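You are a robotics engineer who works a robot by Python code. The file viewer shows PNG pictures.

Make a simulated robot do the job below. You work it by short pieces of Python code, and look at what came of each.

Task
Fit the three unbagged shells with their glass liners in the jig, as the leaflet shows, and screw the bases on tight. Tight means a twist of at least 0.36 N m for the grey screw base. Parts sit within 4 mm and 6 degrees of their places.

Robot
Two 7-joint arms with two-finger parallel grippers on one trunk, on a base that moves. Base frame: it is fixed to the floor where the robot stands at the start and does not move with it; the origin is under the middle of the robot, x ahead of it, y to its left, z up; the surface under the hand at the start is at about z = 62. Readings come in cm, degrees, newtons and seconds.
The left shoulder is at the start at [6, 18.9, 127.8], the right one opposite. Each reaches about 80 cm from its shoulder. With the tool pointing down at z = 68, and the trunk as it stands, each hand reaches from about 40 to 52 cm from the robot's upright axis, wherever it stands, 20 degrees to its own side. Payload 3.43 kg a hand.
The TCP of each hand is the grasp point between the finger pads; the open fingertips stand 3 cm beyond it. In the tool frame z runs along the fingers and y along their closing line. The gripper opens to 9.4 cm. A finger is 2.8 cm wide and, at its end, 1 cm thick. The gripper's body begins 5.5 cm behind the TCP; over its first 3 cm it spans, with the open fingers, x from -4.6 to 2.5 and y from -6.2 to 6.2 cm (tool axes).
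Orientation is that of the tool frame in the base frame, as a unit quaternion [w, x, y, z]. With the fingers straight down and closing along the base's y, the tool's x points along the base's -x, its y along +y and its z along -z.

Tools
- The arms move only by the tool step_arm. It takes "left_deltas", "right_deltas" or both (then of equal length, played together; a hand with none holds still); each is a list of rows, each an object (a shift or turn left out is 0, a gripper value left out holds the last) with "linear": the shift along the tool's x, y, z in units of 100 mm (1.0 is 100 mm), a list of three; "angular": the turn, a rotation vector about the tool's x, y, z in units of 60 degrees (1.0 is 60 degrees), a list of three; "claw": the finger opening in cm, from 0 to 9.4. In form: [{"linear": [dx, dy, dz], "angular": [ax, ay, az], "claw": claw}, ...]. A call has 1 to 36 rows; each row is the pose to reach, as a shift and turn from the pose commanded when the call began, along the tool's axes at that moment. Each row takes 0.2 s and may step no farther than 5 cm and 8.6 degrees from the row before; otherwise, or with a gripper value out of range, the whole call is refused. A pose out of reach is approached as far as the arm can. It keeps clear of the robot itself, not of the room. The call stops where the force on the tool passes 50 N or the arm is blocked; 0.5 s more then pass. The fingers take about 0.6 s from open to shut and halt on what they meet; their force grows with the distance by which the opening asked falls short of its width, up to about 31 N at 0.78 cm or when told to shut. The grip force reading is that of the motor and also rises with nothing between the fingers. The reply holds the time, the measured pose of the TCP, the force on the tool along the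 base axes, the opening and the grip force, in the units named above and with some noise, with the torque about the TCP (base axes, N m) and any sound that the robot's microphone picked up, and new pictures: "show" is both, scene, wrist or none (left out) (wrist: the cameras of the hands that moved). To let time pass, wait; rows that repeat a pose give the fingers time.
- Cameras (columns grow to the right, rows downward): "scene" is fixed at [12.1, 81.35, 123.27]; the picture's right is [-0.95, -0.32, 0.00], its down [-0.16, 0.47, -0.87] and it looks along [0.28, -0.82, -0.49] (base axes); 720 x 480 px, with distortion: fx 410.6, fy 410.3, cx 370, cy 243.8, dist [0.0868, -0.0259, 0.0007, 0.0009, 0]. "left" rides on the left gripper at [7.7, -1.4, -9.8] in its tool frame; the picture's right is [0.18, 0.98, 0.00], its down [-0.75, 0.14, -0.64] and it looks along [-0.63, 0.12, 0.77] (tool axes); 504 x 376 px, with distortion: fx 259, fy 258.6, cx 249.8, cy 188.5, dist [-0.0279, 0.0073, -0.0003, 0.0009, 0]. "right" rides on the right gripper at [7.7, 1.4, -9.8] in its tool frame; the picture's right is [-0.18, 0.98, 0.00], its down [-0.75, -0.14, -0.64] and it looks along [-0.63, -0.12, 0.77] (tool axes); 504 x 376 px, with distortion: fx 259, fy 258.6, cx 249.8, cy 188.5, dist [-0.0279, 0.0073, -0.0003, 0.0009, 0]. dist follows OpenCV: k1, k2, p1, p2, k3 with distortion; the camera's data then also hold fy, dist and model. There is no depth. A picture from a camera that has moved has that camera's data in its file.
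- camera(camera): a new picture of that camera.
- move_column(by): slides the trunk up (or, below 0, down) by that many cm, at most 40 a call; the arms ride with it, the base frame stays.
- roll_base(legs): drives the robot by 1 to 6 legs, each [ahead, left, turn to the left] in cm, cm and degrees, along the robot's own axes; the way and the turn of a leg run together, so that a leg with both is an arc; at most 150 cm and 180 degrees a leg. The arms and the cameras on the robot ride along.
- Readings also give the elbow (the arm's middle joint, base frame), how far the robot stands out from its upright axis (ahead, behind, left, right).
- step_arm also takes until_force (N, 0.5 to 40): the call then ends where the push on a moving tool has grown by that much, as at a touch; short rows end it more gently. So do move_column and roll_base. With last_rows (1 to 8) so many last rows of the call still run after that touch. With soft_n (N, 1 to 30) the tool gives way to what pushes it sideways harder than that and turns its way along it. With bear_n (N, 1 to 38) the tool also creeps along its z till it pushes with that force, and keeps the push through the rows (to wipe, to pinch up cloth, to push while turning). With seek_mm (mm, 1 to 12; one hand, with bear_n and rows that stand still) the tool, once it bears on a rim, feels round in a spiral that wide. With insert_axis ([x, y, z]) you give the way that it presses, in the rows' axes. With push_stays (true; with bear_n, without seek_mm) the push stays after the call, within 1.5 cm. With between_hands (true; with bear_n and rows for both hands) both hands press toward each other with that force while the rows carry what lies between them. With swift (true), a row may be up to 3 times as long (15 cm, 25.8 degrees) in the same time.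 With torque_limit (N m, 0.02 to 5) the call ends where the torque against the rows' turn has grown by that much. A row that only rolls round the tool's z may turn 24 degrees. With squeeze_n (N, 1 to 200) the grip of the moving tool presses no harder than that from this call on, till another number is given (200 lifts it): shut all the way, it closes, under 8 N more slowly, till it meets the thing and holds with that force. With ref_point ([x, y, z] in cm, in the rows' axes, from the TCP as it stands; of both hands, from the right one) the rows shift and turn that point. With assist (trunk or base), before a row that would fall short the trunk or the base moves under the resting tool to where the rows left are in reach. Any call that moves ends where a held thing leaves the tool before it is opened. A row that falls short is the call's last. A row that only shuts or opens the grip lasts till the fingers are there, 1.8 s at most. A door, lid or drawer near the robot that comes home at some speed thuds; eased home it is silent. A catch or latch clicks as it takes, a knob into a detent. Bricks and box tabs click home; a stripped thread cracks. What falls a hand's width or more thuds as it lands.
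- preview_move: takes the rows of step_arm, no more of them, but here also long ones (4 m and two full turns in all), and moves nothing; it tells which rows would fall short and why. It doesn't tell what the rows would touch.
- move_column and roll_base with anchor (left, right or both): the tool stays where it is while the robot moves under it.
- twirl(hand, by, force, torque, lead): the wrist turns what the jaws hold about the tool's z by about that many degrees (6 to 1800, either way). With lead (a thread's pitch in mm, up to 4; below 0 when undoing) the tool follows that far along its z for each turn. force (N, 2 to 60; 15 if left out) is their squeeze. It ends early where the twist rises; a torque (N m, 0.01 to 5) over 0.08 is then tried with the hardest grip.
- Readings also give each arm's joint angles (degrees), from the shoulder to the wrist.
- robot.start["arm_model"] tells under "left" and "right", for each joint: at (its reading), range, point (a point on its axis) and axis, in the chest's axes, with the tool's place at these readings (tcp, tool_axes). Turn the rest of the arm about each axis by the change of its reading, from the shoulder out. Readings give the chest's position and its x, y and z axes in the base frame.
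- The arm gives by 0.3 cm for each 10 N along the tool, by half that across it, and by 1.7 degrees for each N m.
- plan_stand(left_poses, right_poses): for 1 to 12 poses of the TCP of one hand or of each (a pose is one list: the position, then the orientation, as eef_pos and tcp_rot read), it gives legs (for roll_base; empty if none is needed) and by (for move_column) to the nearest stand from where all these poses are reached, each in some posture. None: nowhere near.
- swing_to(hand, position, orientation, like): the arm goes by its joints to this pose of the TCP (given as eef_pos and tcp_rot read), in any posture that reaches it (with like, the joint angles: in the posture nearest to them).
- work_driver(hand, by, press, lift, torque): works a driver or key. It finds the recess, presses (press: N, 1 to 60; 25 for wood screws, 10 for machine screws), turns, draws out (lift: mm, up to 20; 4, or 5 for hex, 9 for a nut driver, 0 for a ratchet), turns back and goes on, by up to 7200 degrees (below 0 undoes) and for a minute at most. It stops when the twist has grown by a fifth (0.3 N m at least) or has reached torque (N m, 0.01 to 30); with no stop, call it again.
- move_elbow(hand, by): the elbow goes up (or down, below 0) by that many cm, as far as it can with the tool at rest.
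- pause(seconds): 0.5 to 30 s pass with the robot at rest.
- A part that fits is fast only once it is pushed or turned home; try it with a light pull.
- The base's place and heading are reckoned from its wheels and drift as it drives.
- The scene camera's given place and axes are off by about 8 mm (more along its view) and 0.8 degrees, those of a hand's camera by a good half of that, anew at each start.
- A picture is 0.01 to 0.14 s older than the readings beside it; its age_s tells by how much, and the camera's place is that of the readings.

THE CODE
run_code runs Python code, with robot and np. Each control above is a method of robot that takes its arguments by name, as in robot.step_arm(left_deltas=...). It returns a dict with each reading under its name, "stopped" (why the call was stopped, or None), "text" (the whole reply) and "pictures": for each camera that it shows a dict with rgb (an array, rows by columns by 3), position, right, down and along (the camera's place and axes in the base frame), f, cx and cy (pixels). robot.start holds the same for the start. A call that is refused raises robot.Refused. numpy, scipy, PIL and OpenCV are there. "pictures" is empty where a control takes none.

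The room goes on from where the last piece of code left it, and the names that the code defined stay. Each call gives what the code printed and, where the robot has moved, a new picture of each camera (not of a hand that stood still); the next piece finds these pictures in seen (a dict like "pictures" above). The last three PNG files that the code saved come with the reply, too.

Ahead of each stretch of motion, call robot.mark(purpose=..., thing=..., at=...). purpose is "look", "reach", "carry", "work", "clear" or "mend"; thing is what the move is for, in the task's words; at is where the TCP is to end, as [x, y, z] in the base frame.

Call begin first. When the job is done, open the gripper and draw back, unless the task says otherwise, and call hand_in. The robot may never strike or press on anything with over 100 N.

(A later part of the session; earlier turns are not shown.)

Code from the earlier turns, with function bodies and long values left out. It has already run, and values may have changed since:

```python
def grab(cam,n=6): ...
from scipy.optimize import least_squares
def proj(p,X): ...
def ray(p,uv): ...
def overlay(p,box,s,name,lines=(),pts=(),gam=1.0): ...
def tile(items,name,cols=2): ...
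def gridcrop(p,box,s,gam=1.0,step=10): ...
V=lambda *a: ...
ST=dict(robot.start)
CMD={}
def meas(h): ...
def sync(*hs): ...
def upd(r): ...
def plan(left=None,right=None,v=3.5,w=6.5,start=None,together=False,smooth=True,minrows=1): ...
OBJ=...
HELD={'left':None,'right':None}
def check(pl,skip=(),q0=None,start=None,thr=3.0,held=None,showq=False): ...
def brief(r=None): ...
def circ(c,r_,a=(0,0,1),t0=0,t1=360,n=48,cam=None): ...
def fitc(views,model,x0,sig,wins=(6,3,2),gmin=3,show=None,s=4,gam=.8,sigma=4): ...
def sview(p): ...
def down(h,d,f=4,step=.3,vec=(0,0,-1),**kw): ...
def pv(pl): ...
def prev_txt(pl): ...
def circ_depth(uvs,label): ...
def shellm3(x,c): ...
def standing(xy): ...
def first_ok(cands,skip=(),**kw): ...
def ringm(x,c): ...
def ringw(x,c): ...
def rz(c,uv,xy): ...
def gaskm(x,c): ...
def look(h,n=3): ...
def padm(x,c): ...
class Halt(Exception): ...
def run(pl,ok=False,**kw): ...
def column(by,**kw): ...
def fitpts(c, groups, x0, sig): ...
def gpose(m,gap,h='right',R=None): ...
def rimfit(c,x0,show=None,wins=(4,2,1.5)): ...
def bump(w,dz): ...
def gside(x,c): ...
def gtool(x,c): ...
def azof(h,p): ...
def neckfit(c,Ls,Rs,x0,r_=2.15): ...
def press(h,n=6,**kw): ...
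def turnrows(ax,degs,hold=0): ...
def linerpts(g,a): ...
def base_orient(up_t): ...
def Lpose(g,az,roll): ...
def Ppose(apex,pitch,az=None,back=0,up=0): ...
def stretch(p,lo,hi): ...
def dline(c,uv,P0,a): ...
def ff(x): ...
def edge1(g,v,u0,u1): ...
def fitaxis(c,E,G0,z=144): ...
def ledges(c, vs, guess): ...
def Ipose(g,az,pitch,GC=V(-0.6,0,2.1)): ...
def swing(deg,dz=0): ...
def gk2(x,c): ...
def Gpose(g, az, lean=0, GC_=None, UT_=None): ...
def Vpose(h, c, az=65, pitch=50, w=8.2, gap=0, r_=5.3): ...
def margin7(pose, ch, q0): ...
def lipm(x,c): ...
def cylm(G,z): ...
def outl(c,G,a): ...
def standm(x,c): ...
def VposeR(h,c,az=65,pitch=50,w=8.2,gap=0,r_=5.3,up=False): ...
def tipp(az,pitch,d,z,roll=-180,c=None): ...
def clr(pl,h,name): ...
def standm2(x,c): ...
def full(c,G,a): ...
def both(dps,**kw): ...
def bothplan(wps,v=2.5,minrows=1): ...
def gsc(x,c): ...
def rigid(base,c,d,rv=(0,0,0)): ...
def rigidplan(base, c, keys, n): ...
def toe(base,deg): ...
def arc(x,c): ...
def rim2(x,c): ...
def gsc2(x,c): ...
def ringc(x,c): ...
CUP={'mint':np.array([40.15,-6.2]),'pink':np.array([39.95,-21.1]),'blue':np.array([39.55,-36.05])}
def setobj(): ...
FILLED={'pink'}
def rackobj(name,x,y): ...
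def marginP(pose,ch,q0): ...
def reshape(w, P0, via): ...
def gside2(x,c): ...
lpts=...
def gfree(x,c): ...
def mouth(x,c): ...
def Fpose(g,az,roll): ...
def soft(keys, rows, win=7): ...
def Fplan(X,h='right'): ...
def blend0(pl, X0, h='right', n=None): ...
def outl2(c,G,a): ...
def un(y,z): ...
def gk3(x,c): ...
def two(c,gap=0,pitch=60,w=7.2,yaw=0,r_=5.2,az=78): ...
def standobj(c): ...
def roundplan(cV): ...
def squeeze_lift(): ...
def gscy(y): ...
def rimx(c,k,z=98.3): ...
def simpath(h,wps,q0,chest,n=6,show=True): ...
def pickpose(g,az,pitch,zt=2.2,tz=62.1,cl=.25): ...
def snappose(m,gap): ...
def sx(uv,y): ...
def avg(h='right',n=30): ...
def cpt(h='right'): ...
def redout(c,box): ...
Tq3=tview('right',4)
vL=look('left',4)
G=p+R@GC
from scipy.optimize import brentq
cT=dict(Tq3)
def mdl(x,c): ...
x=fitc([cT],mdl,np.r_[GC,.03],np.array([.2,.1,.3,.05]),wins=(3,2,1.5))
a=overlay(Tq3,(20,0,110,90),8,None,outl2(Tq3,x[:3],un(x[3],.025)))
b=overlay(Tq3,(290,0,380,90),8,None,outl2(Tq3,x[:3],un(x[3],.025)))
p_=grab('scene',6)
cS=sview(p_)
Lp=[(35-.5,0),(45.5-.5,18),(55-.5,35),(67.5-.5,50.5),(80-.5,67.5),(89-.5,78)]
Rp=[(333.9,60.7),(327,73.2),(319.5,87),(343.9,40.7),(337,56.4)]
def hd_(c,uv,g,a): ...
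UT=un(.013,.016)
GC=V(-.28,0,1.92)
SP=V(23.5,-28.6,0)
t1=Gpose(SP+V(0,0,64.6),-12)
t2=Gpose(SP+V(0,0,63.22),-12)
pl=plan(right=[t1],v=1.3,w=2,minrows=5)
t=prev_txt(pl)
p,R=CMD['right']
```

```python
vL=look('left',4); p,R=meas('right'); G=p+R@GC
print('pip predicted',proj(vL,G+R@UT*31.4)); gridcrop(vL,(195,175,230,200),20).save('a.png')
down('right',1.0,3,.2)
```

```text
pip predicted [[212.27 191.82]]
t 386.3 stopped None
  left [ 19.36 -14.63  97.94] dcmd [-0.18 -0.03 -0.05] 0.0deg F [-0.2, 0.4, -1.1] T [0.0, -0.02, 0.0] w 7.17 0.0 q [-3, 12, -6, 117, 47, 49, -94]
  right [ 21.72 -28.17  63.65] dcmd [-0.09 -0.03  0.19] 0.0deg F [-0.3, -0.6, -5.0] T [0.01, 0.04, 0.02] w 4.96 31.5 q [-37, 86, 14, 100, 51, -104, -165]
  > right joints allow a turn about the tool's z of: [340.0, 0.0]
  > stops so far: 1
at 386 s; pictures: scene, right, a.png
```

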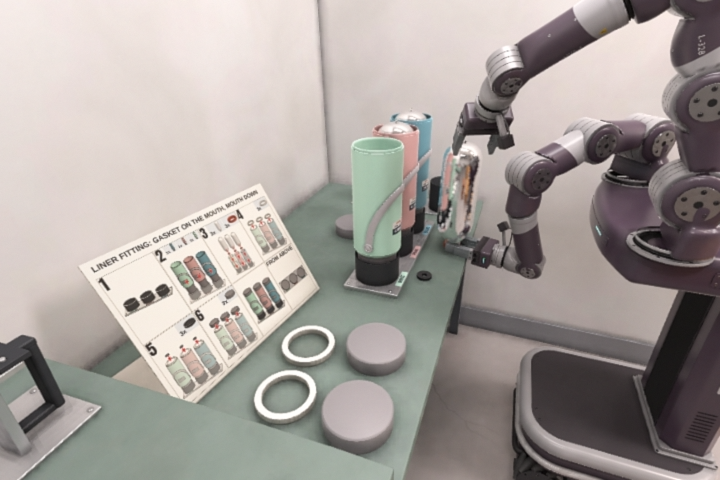

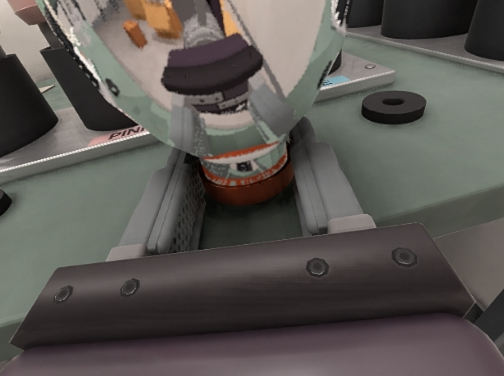

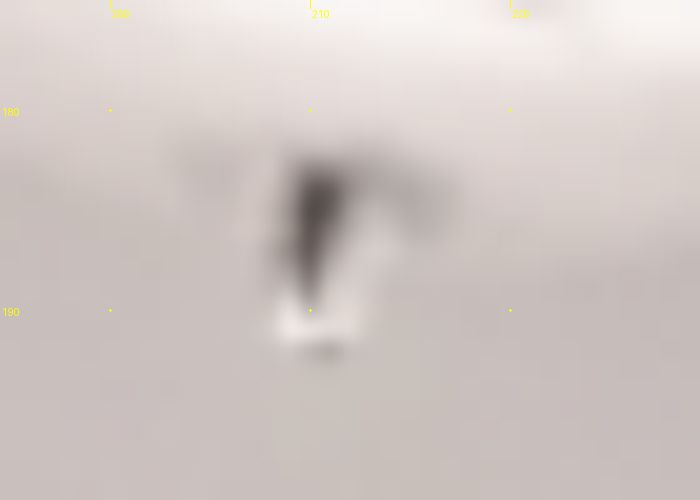

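```python
p,R=CMD['right']; G=p+R@GC
r=run({'right':(np.array([p-V(0,0,.15),p-V(0,0,.15),p-V(0,0,.15),p-V(0,0,.05),p-V(0,0,.05),p-V(0,0,.05)]),np.array([R]*6),np.array([0,0,8.6,8.6,8.6,8.6]))},ok=True)
HELD['right']=None
vR=look('right',4); vL=look('left',4)
xs_=fitc([vR],standm,np.r_[G[:2],62.6],np.array([.5,.5,.2]),wins=(6,3,2),show='a.png')
print(G); gridcrop(vL,(195,165,230,200),20).save('b.png')
```

```text
t 387.8 stopped None
  left [ 19.34 -14.62  97.95] dcmd [-0.2  -0.02 -0.04] 0.0deg F [0.1, -0.5, 0.5] T [-0.01, -0.01, 0.0] w 7.17 0.0 q [-3, 12, -6, 117, 47, 49, -94]
  right [ 21.67 -28.18  63.62] dcmd [-0.05 -0.01  0.02] 0.1deg F [-0.3, -0.2, 0.4] T [0.06, 0.01, -0.01] w 8.59 0.0 q [-37, 86, 14, 100, 51, -104, -165]
  > left_mean force: [0.07, 0.6, -0.31]
  > right_mean force: [0.52, -0.1, 0.73]
  > right joints allow a turn about the tool's z of: [340.0, 0.0]
  > stops so far: 1
fit [ 23.97 -28.71  62.55] n 35 med 0.12 px
[ 23.6  -28.59  63.41]
at 388 s; pictures: scene, right, a.png, b.png
```

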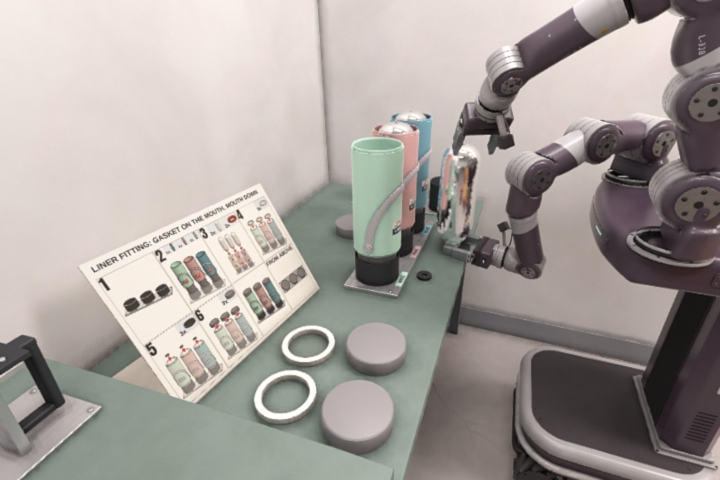

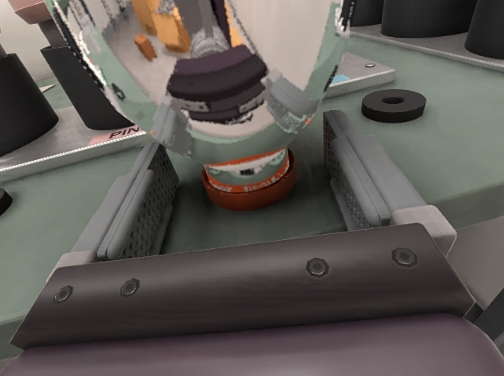

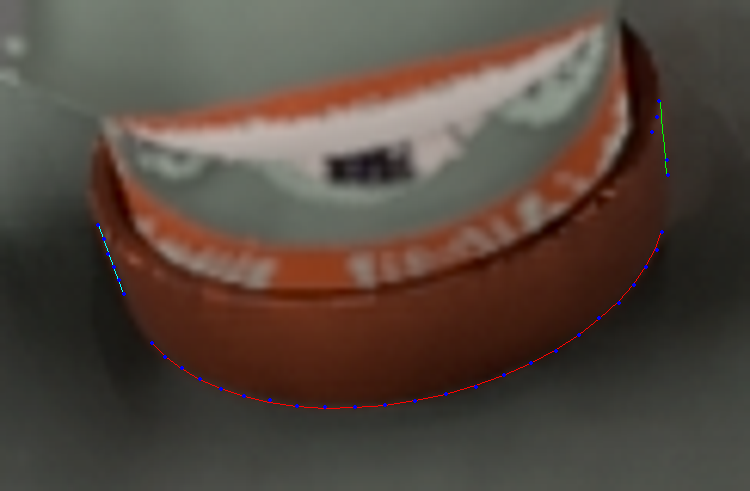

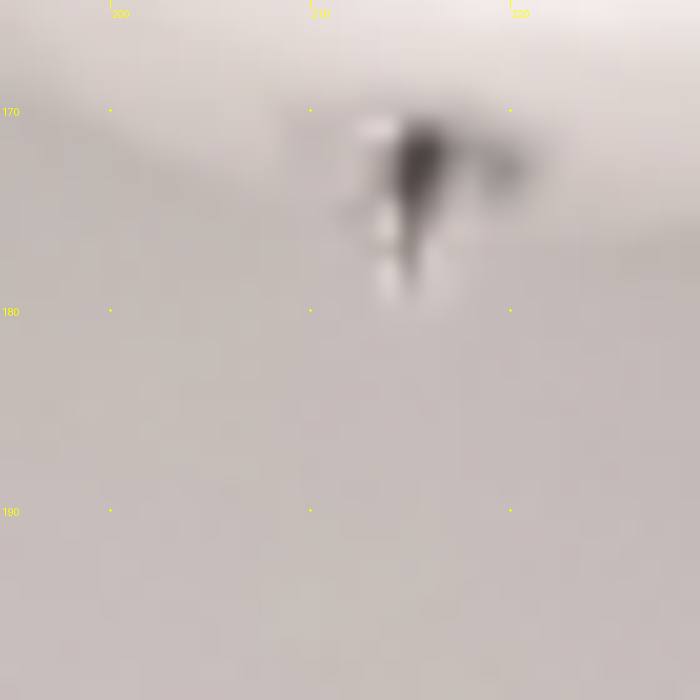

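```python
d=ray(vL,(215.2,179.5))[0]; o=vL['position']; print('pip',o+d*(-28.67-o[1])/d[1])
cV=V(23.75,-28.67,89.1); standobj(cV)
pl=roundplan(cV); check(pl,showq=5); print(clr(pl,'right','stand')); print(clr(pl,'left','stand'))
```

```text
pip [ 23.81 -28.67  94.21]
every row is in reach
left 0 [ 20. -15.  98.] [ -4.  13.  -6. 116.  47.  49. -94.] 0.0 0.0
right 0 [ 21. -28.  64.] [ -37.   85.   15.  102.   51. -103. -164.] 0.0 0.0
left 5 [ 20. -16.  96.] [ -7.  16.  -5. 114.  46.  47. -93.] 0.0 0.0
right 5 [ 15. -28.  68.] [ -38.   59.   17.  132.   37.  -81. -153.] 0.0 0.0
left 10 [ 21. -18.  95.] [-10.  19.  -5. 112.  44.  46. -92.] 0.0 0.0
right 10 [ 14. -32.  79.] [  -2.    0.   41.  132.  -24.  -37. -161.] 0.0 0.0
left 15 [ 22. -19.  93.] [-13.  23.  -5. 109.  42.  45. -91.] 0.0 0.0
right 15 [ 17. -36.  88.] [  16.    7.   13.  130. -101.  -36. -125.] 0.0 0.0
left 20 [ 22. -21.  91.] [-15.  27.  -5. 106.  40.  44. -89.] 0.0 0.0
right 20 [ 22. -38.  91.] [  16.   22.    2.  108. -137.  -55. -115.] 0.0 0.0
left 22 [ 22. -21.  91.] [-16.  28.  -6. 106.  39.  44. -89.] 0.0 0.0
right 22 [ 22. -36.  91.] [  11.   24.    0.  104. -143.  -57. -111.] 0.0 0.0
rows 23 ikerr {'left': [0.0, 0.0], 'right': [0.0, 0.0]} near {('right', 'hand', 'stand'): (0.6, 0), ('right', 'hand', 'table'): (0.3, 0), ('right', 'hand', 'chest'): (1.1, 4), ('right', 'arm', 'chest'): (0.9, 4), ('left', 'hand', 'stand'): (1.0, 22)}
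[0.6, 1.0, 1.2, 1.5, 2.0, 2.1, 2.0, 2.0, 2.0, 2.1, 2.5, 2.7, 2.9, 3.0, 3.0, 3.0, 3.0, 2.8, 2.5, 2.3, 2.2, 1.3, 1.0]
[9.1, 8.7, 8.3, 7.8, 7.4, 7.0, 6.6, 6.2, 5.8, 5.4, 5.0, 4.6, 4.3, 3.9, 3.6, 3.3, 3.0, 2.6, 2.2, 1.8, 1.4, 1.1, 1.0]
at 388 s; pictures: scene
```

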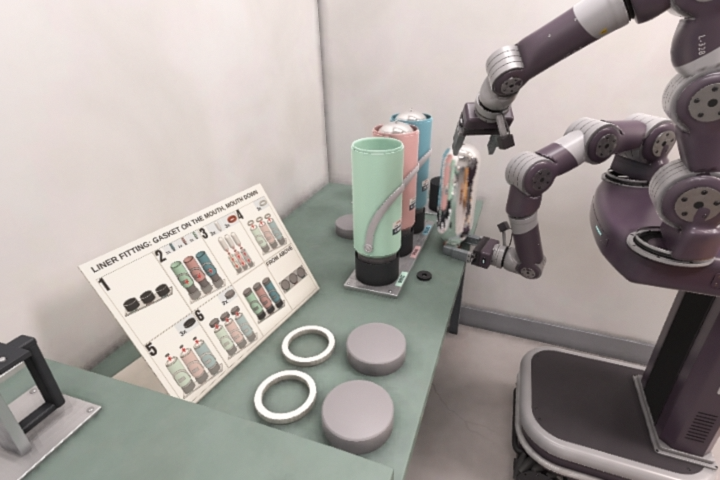

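```python
robot.mark(purpose='reach',thing='third glass liner, at its top with both hands',at=two(cV,0)['right'][0].round(1).tolist())
run(pl)
vR=look('right',4); vL=look('left',4)
G=V(cV[0],cV[1],62.6)
a=overlay(vL,(130,0,350,280),3,None,full(vL,G,V(0,0,1))); b=overlay(vR,(90,0,370,200),3,None,[circ(G+V(0,0,30.55),.45),circ(G+V(0,0,27.45),4.92),circ(G+V(0,0,28.92),4.21)]); tile([a,b],'a.png',2)
```

```text
t 393.6 stopped None
  left [ 22.3  -21.39  90.84] dcmd [-0.12  0.02 -0.13] 0.6deg F [0.1, -0.5, -0.3] T [0.0, 0.01, -0.01] w 7.17 0.2 q [-15, 26, -5, 106, 39, 44, -88]
  right [ 22.48 -36.05  90.93] dcmd [ 0.06 -0.12 -0.04] 0.4deg F [0.0, 0.4, -0.7] T [-0.01, -0.03, 0.0] w 7.29 0.0 q [11, 28, -8, 108, -144, -58, -111]
  > left joints allow a turn about the tool's z of: [80.0, -260.0]
  > right joints allow a turn about the tool's z of: [280.0, -60.0]
  > stops so far: 1
at 394 s; pictures: scene, right, left, a.png
```

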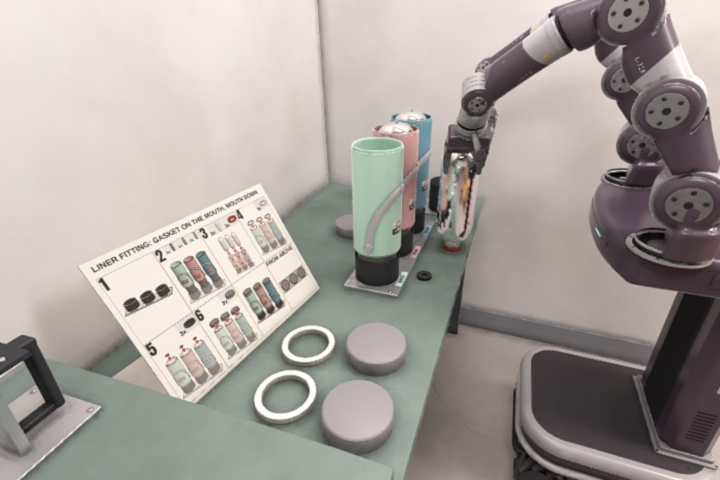

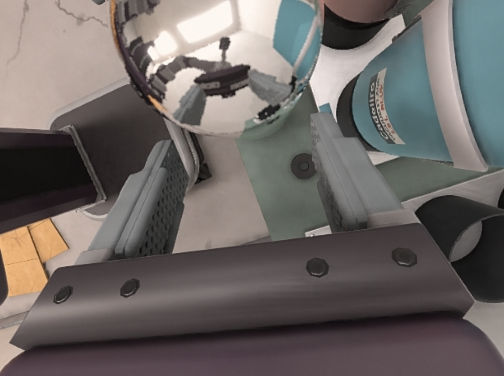

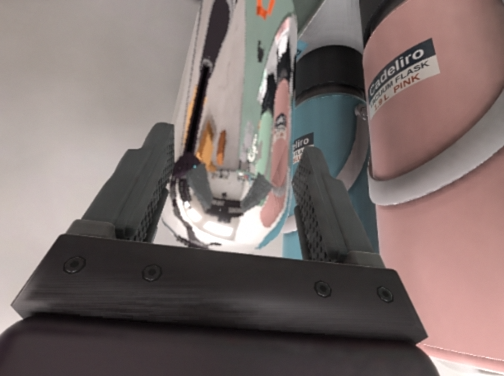

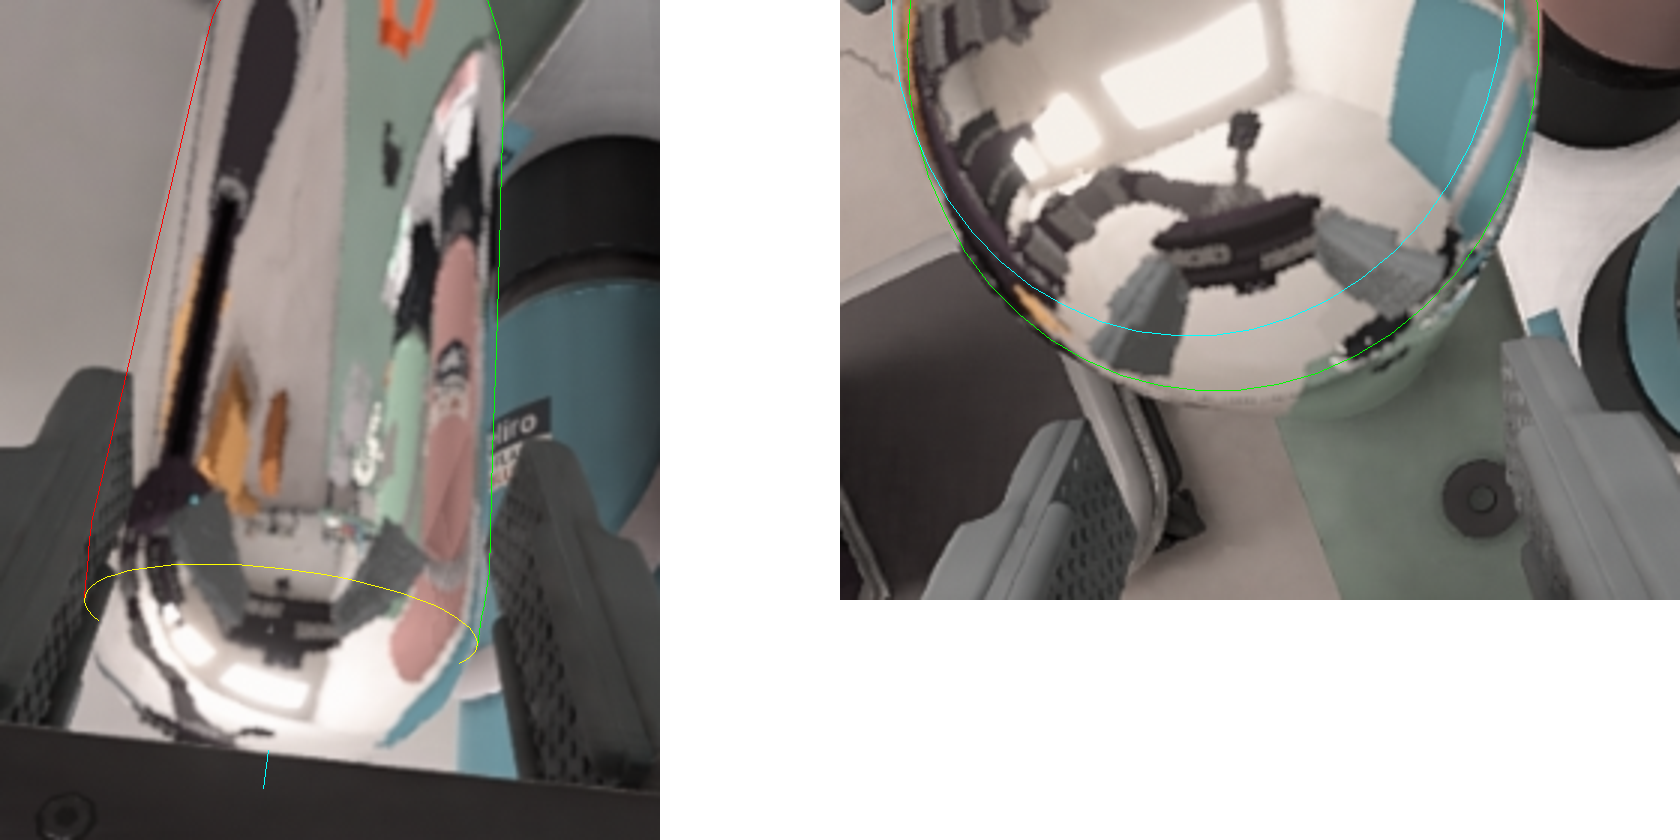

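```python
robot.mark(purpose='carry',thing='third glass liner into the mint shell',at=[39.1,-12.5,100.9])
r=squeeze_lift()
vR=look('right',2); vL=look('left',2)
p_=grab('scene',4); cS=sview(p_)
xg=fitc([cS],gscy(-28.67),np.array([23.75,63.3]),np.array([2.,2.]),wins=(4,2,1.5),show='a.png')
```

```text
t 394.8 stopped None
  left [ 22.34 -22.12  90.81] dcmd [ 0.04  0.12 -0.03] 0.3deg F [-0.4, -0.4, -0.1] T [0.0, 0.02, 0.0] w 7.17 0.0 q [-16, 27, -5, 106, 39, 44, -87]
  right [ 22.49 -35.2   91.03] dcmd [ 0.01 -0.    0.1 ] 0.0deg F [0.4, -0.3, 0.5] T [-0.01, 0.0, -0.01] w 7.29 0.0 q [10, 28, -8, 109, -143, -57, -110]
  > left joints allow a turn about the tool's z of: [80.0, -260.0]
  > right joints allow a turn about the tool's z of: [280.0, -60.0]
  > stops so far: 1
t 397.8 stopped None
  left [ 22.31 -22.67  91.48] dcmd [-0.01 -0.49 -0.13] 1.1deg F [0.5, 24.7, -2.7] T [0.52, 0.1, 0.24] w 7.47 8.3 q [-18, 26, -6, 105, 36, 44, -82]
  right [ 22.37 -34.66  91.89] dcmd [-0.09  0.48  0.06] 1.4deg F [-0.4, -24.3, -1.7] T [-0.51, -0.04, -0.23] w 7.45 9.6 q [8, 26, -8, 109, -144, -56, -107]
  > left_mean force: [0.48, 23.64, -2.97]
  > right_mean force: [-0.34, -24.29, -1.53]
  > left joints allow a turn about the tool's z of: [90.0, -250.0]
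  > right joints allow a turn about the tool's z of: [280.0, -60.0]
  > stops so far: 1
fit [23.32 64.12] n 24 med 0.07 px
at 398 s; pictures: scene, right, left, a.png
```

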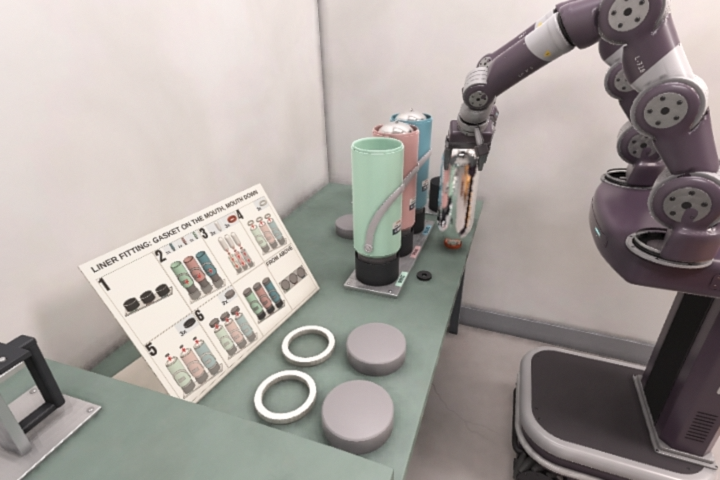

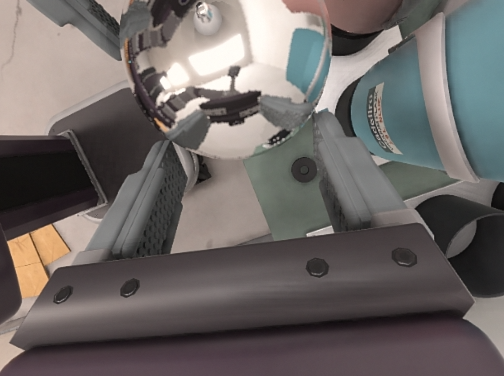

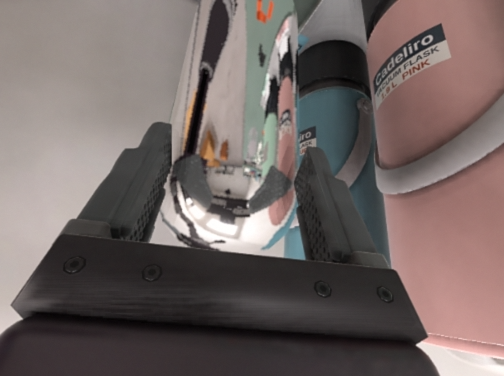

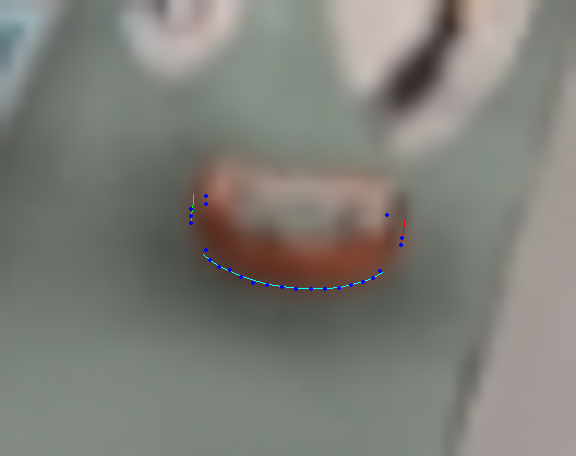

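```python
OBJ.pop('stand',None)
column(37.8)
F=np.array(ST['left_wrist_force'])+np.array(ST['right_wrist_force']); print(F); assert F[2]<-2.5
vR=look('right',4); vL=look('left',4)
ax_=(meas('left')[0]+meas('right')[0])/2+V(1.355,0,0); print(ax_)
xs2={}
for k in('blue','pink'):
    xs2[k]=fitc([vR],lambda x,c:[circ(V(x[0],x[1],98.1),5.47,n=60)],CUP[k].copy(),np.array([1.,1.]),wins=(4,2,1.5),show='a.png' if k=='blue' else 'b.png')
```

```text
t 403.0 stopped None
  left [ 22.37 -22.73 129.31] dcmd [0. 0. 0.] 0.0deg F [1.1, 24.9, -4.3] T [0.57, 0.01, 0.4] w 7.46 9.4 q [-18, 26, -4, 105, 36, 43, -83]
  right [ 22.56 -34.53 129.54] dcmd [0. 0. 0.] 0.0deg F [-0.8, -22.9, -1.2] T [-0.43, 0.07, -0.35] w 7.46 9.8 q [8, 27, -11, 111, -144, -56, -107]
  > stops so far: 1
[ 0.3  2.  -5.5]
[ 23.82 -28.63 129.43]
fit [ 39.81 -35.66] n 38 med 0.10 px
fit [ 40.23 -20.91] n 25 med 0.07 px
at 403 s; pictures: scene, right, left, a.png, b.png
```

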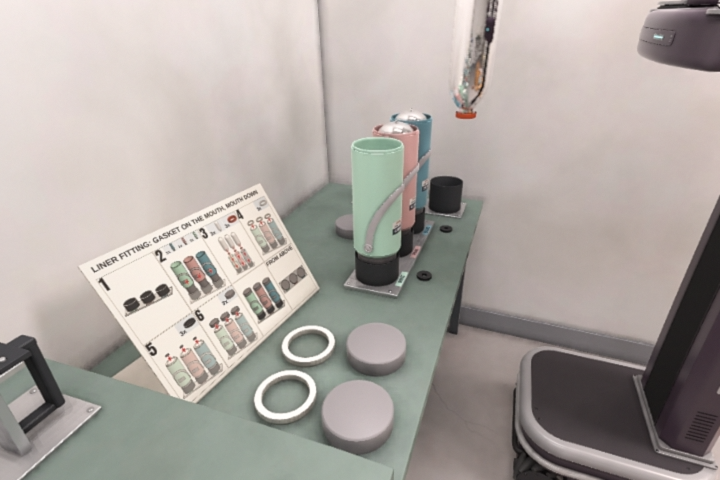

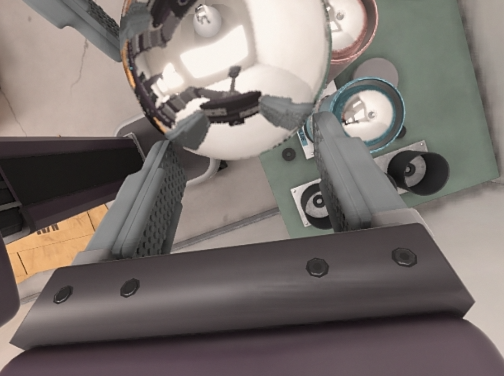

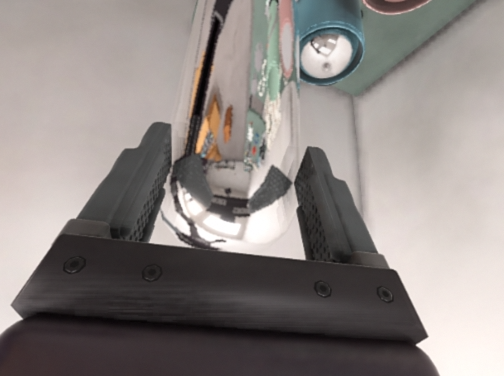

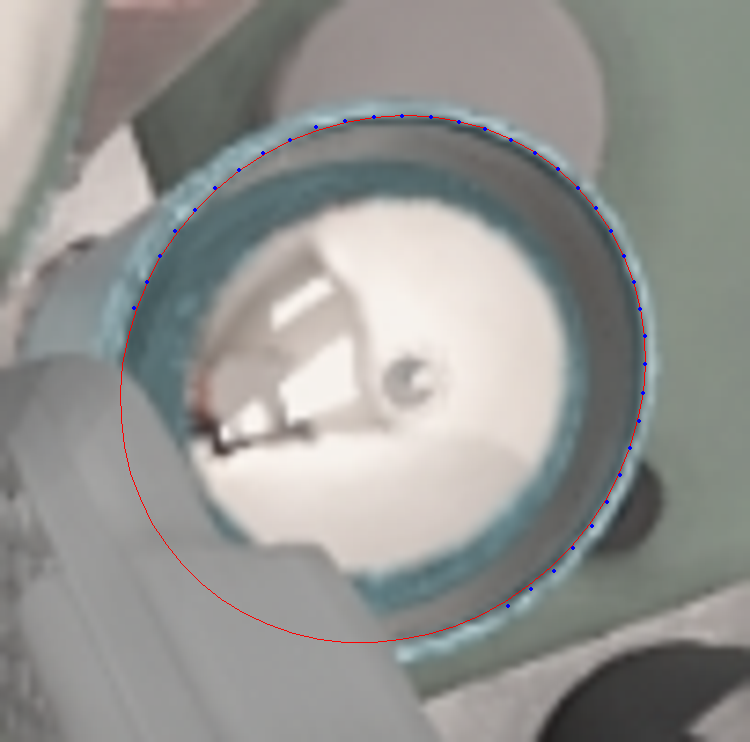

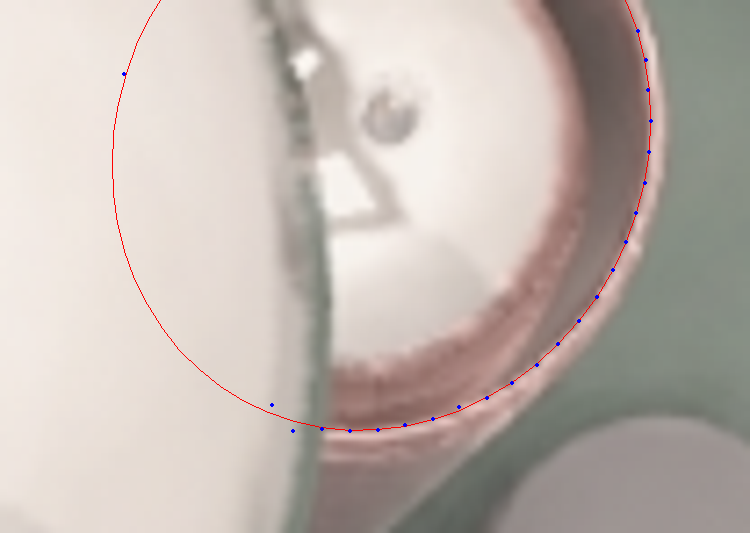

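```python
r=upd(robot.roll_base(legs=[[16.45,22.35,0]],until_force=25)); sync(); brief(); print(r['text'][-330:])
vR=look('right',4); vL=look('left',4)
ax_=(meas('left')[0]+meas('right')[0])/2+V(1.355,0,0); print(ax_)
for k in('blue','pink'):
    xs2[k]=fitc([vR],lambda x,c:[circ(V(x[0],x[1],98.1),5.47,n=60)],CUP[k].copy(),np.array([1.,1.]),wins=(4,2,1.5))
    fitc([vL],lambda x,c:[circ(V(x[0],x[1],98.1),5.47,n=60)],CUP[k].copy(),np.array([1.,1.]),wins=(4,2,1.5))
p_=grab('scene',4); cS=sview(p_)
xm=rimx(cS,'mint',98.1); xg=fitc([cS],gscy(xm[1]),np.array([40.3,101.2]),np.array([2.,2.]),wins=(5,2,1.5),show='a.png')
```

```text
t 409.3 stopped None
  left [ 39.19  -0.25 129.37] dcmd [0. 0. 0.] 0.0deg F [0.4, 23.9, -2.8] T [0.53, 0.06, 0.39] w 7.46 9.2 q [-18, 26, -4, 105, 36, 43, -83]
  right [ 39.13 -12.02 129.63] dcmd [0. 0. 0.] 0.0deg F [-1.1, -23.9, -2.1] T [-0.51, -0.01, -0.32] w 7.46 10.2 q [8, 27, -11, 111, -144, -56, -107]
  > stops so far: 1
10.8, 111.0, -144.1, -55.6, -107.0]
right_elbow: [13.22, -18.1, 161.42]
trunk travel left (down, up): [-90.1, 8.9]
robot x, y, heading: [-7.37, 3.0, -0.6]
stands out: [52.2, 24.7, 27.0, 30.5]
chest position: [-7.27, 2.85, 132.88]
chest axes: [[1.0, -0.0088, -0.0018], [0.0088, 1.0, 0.0007], [0.0018, -0.0007, 1.0]]
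stops so far: 1
[ 40.51  -6.13 129.5 ]
fit [ 39.86 -36.26] n 0 med nan px
fit [ 39.55 -35.68] n 45 med 0.34 px
fit [ 40.02 -20.62] n 49 med 0.20 px
fit [ 40.   -21.46] n 34 med 0.56 px
fit [40.28 -7.47] n 59 med 0.31 px
fit [ 40.42 100.85] n 26 med 0.24 px
at 409 s; pictures: scene, right, left, a.png
```

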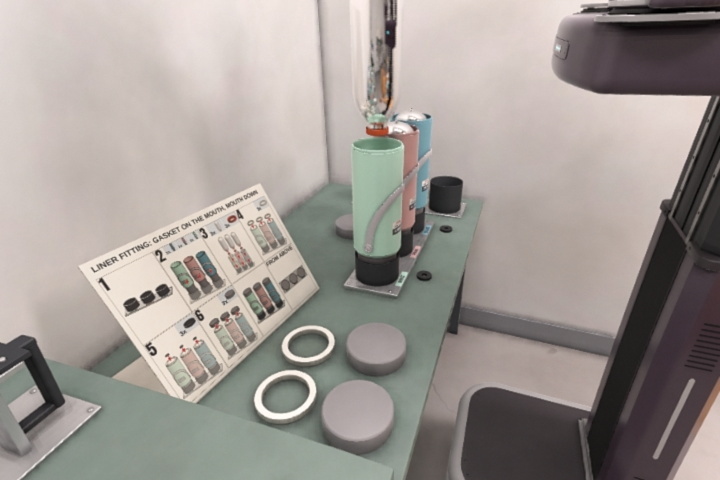

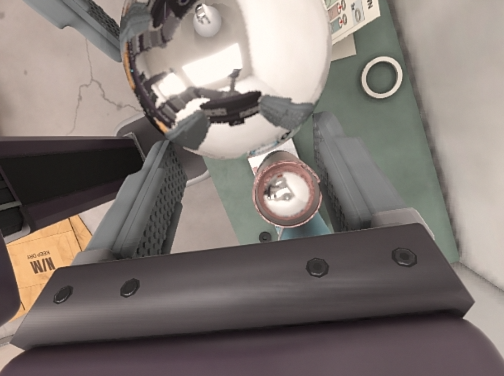

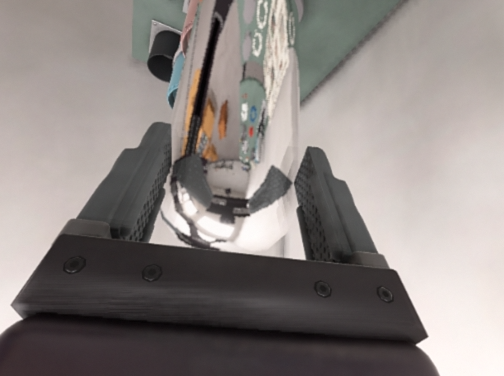

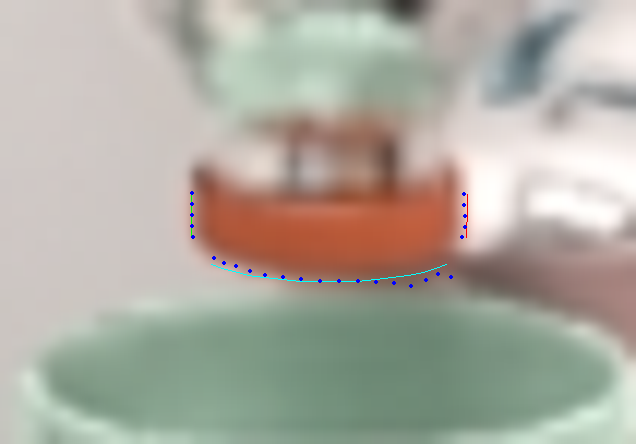

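```python
column(-8.5)
vR=look('right',4); vL=look('left',4)
ax_=(meas('left')[0]+meas('right')[0])/2+V(1.355,0,0); print(ax_)
xp=fitc([vR],lambda x,c:[circ(V(x[0],x[1],98.1),5.47,n=60)],V(40.1,-20.8,0)[:2],np.array([1.,1.]),wins=(4,2,1.5),show='b.png')
Cs=[circ(V(40.25,-5.9,98.1),5.8,n=60),circ(V(40.25,-5.9,98.1),5.47,n=60)]+[circ(V(ax_[0],ax_[1],z),5.15,n=60) for z in(102,110)]
overlay(vL,(130,0,400,120),4,'a.png',Cs)
```

```text
t 410.8 stopped None
  left [ 39.13  -0.23 120.92] dcmd [0. 0. 0.] 0.0deg F [0.5, 22.9, -2.9] T [0.55, -0.05, 0.45] w 7.46 9.5 q [-18, 26, -5, 105, 36, 43, -83]
  right [ 39.2  -12.05 121.27] dcmd [0. 0. 0.] 0.0deg F [0.1, -22.6, -1.5] T [-0.45, 0.09, -0.37] w 7.46 10.0 q [8, 27, -11, 111, -144, -55, -107]
  > stops so far: 1
[ 40.52  -6.14 121.09]
fit [ 39.95 -20.7 ] n 27 med 0.07 px
at 411 s; pictures: scene, right, left, b.png, a.png
```

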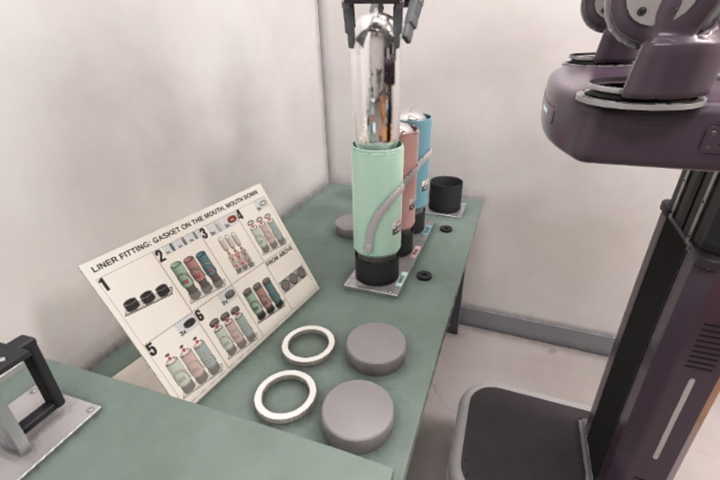

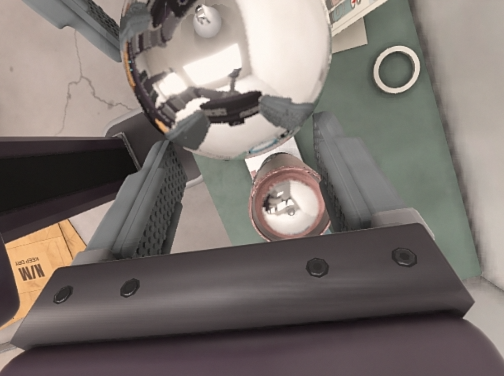

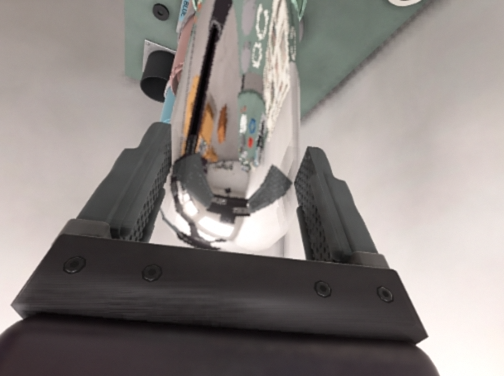

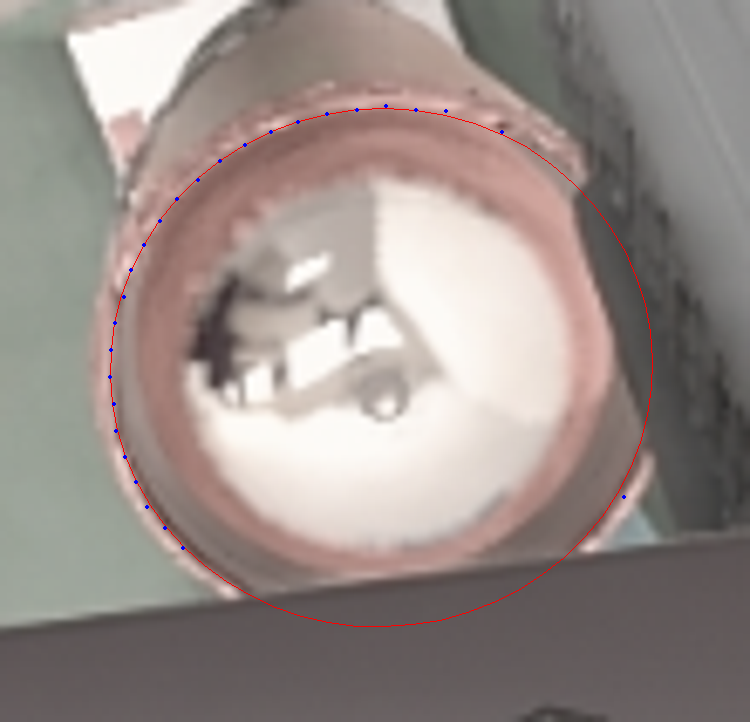

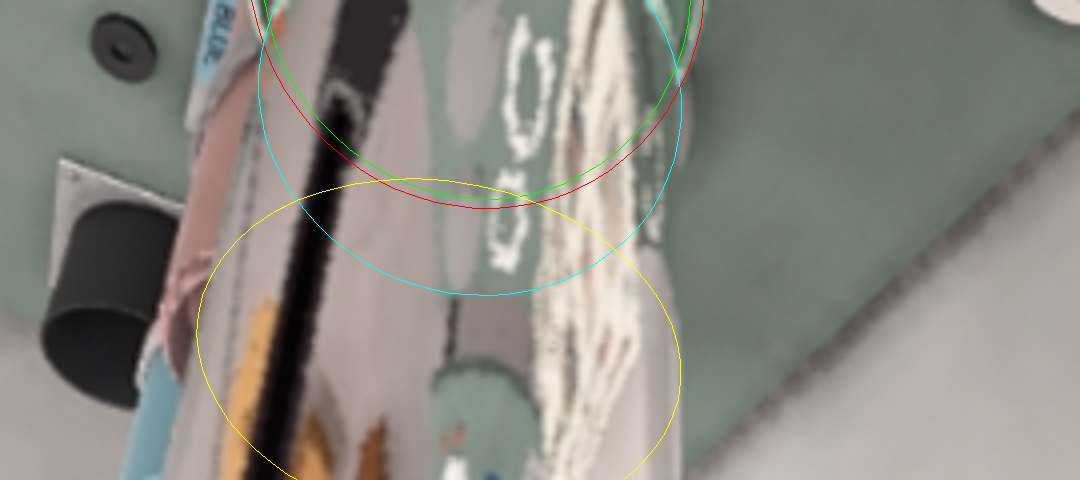

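```python
column(-8.5)
vR=look('right',4); vL=look('left',4)
ax_=(meas('left')[0]+meas('right')[0])/2+V(1.355,0,0); print(ax_)
xm=fitc([vL],lambda x,c:[circ(V(x[0],x[1],98.1),5.47,cam=c,t0=-90,t1=90,n=40)],np.array([40.25,-5.9]),np.array([1.,1.]),wins=(3,2,1.5))
Cs=[circ(V(*xm,98.1),5.8,n=60),circ(V(*xm,98.1),5.47,n=60)]+[circ(V(ax_[0],ax_[1],z),5.15,n=60) for z in(98.1,)]
overlay(vL,(130,0,380,160),4,'a.png',Cs)
```

```text
t 412.4 stopped None
  left [ 39.12  -0.21 112.43] dcmd [0. 0. 0.] 0.0deg F [0.3, 22.6, -3.5] T [0.51, -0.02, 0.42] w 7.46 9.3 q [-18, 26, -6, 106, 36, 43, -83]
  right [ 39.1  -11.97 112.65] dcmd [0. 0. 0.] 0.0deg F [-0.6, -23.2, -0.7] T [-0.44, 0.11, -0.42] w 7.46 10.2 q [8, 27, -11, 111, -144, -56, -107]
  > stops so far: 1
[ 40.46  -6.09 112.54]
fit [40.37 -6.08] n 40 med 0.54 px
at 412 s; pictures: scene, right, left, a.png
```

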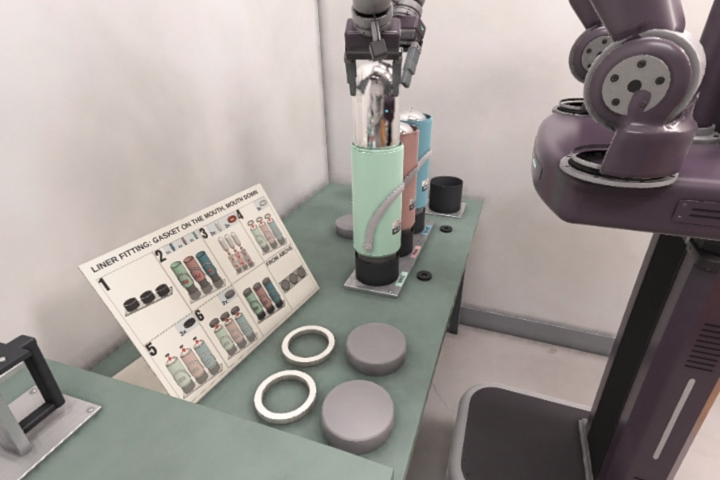

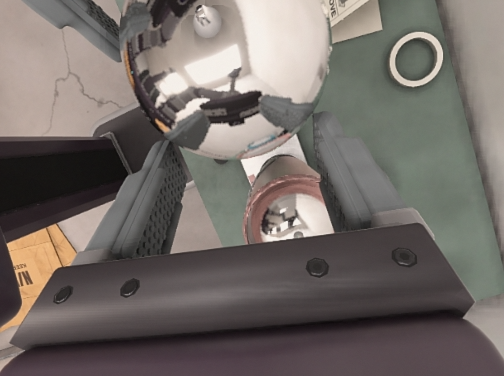

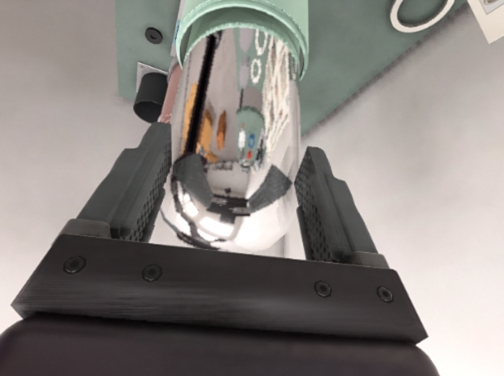

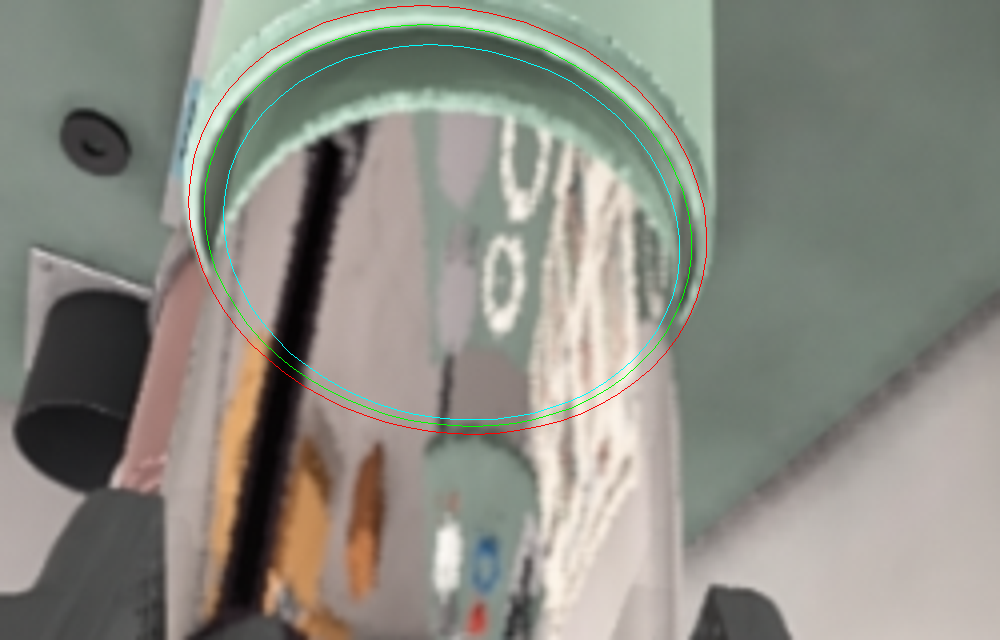

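```python
column(-11.55)
F=np.array(ST['left_wrist_force'])+np.array(ST['right_wrist_force']); print(F)
robot.mark(purpose='clear',thing='third glass liner in the mint shell',at=[39.1,-13.0,103.5])
steps=[(0,0,7.6),(0,0,8.0),(0,0,8.5),(.2,0,9.0),(.5,.3,9.0),(.8,1.2,9.0),(1.0,2.2,9.0),(1.0,2.6,9.0)]
pl={h:(np.array([CMD[h][0]+V(0,s*d,z) for d,z,w in steps]),np.array([CMD[h][1]]*len(steps)),np.array([w for d,z,w in steps])) for h,s in(('left',1),('right',-1))}
r=run(pl,ok=True); print(r['text'][-200:])
```

```text
t 414.3 stopped None
  left [ 39.08  -0.24 101.  ] dcmd [0. 0. 0.] 0.0deg F [0.4, 22.9, -0.6] T [0.48, 0.12, 0.46] w 7.47 9.6 q [-18, 25, -3, 104, 36, 43, -83]
  right [ 39.1  -12.09 101.15] dcmd [0. 0. 0.] 0.0deg F [-1.2, -21.9, -1.3] T [-0.53, 0.02, -0.35] w 7.46 9.3 q [8, 28, -12, 111, -144, -56, -107]
  > stops so far: 1
[-0.8  1.  -1.9]
t 416.8 stopped None
  left [ 39.09   0.29 103.46] dcmd [ 0.01 -0.47 -0.14] 1.6deg F [0.0, -1.2, -0.4] T [-0.03, 0.0, 0.02] w 8.97 0.0 q [-17, 24, -4, 103, 36, 48, -82]
  right [ 39.19 -12.53 103.73] dcmd [ 0.09  0.56 -0.02] 1.0deg F [-0.1, 0.1, 0.2] T [-0.04, -0.03, -0.01] w 9.0 0.1 q [9, 27, -13, 109, -145, -61, -105]
  > left joints allow a turn about the tool's z of: [90.0, -250.0]
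  > right joints allow a turn about the tool's z of: [270.0, -60.0]
  > stops so far: 1
ading: [-7.37, 3.0, -0.6]
stands out: [53.1, 24.7, 27.0, 31.1]
chest position: [-7.5, 3.06, 104.52]
chest axes: [[1.0, -0.0088, -0.0015], [0.0088, 1.0, 0.0004], [0.0015, -0.0004, 1.0]]
stops so far: 1
at 417 s; pictures: scene, right, left
```

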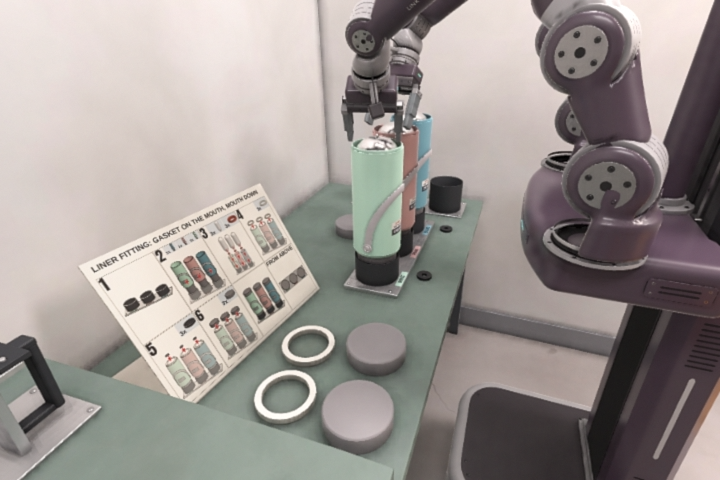

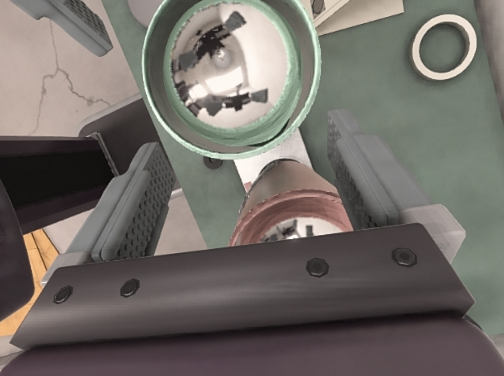

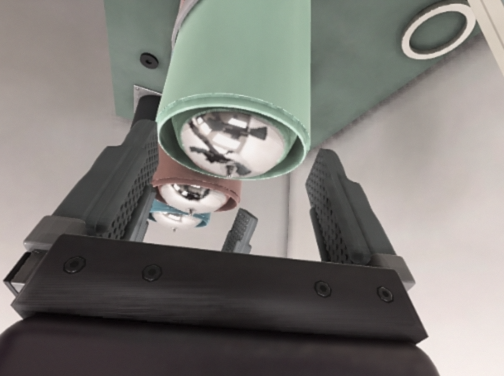

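```python
FILLED.add('mint'); vR=look('right',4); vL=look('left',4)
xm=fitc([vR,vL],lambda x,c:[circ(x[:3],5.47,n=80)],np.array([40.35,-6.05,98.1]),np.array([1,1,1.]),wins=(4,2,1.5),show='b.png')
a=gridcrop(vR,(200,30,245,75),14); b=gridcrop(vL,(205,145,250,190),14); tile([a,b],'a.png',2)
```

```text
fit [40.22 -5.83 98.13] n 113 med 0.24 px
at 417 s; pictures: b.png, a.png
```

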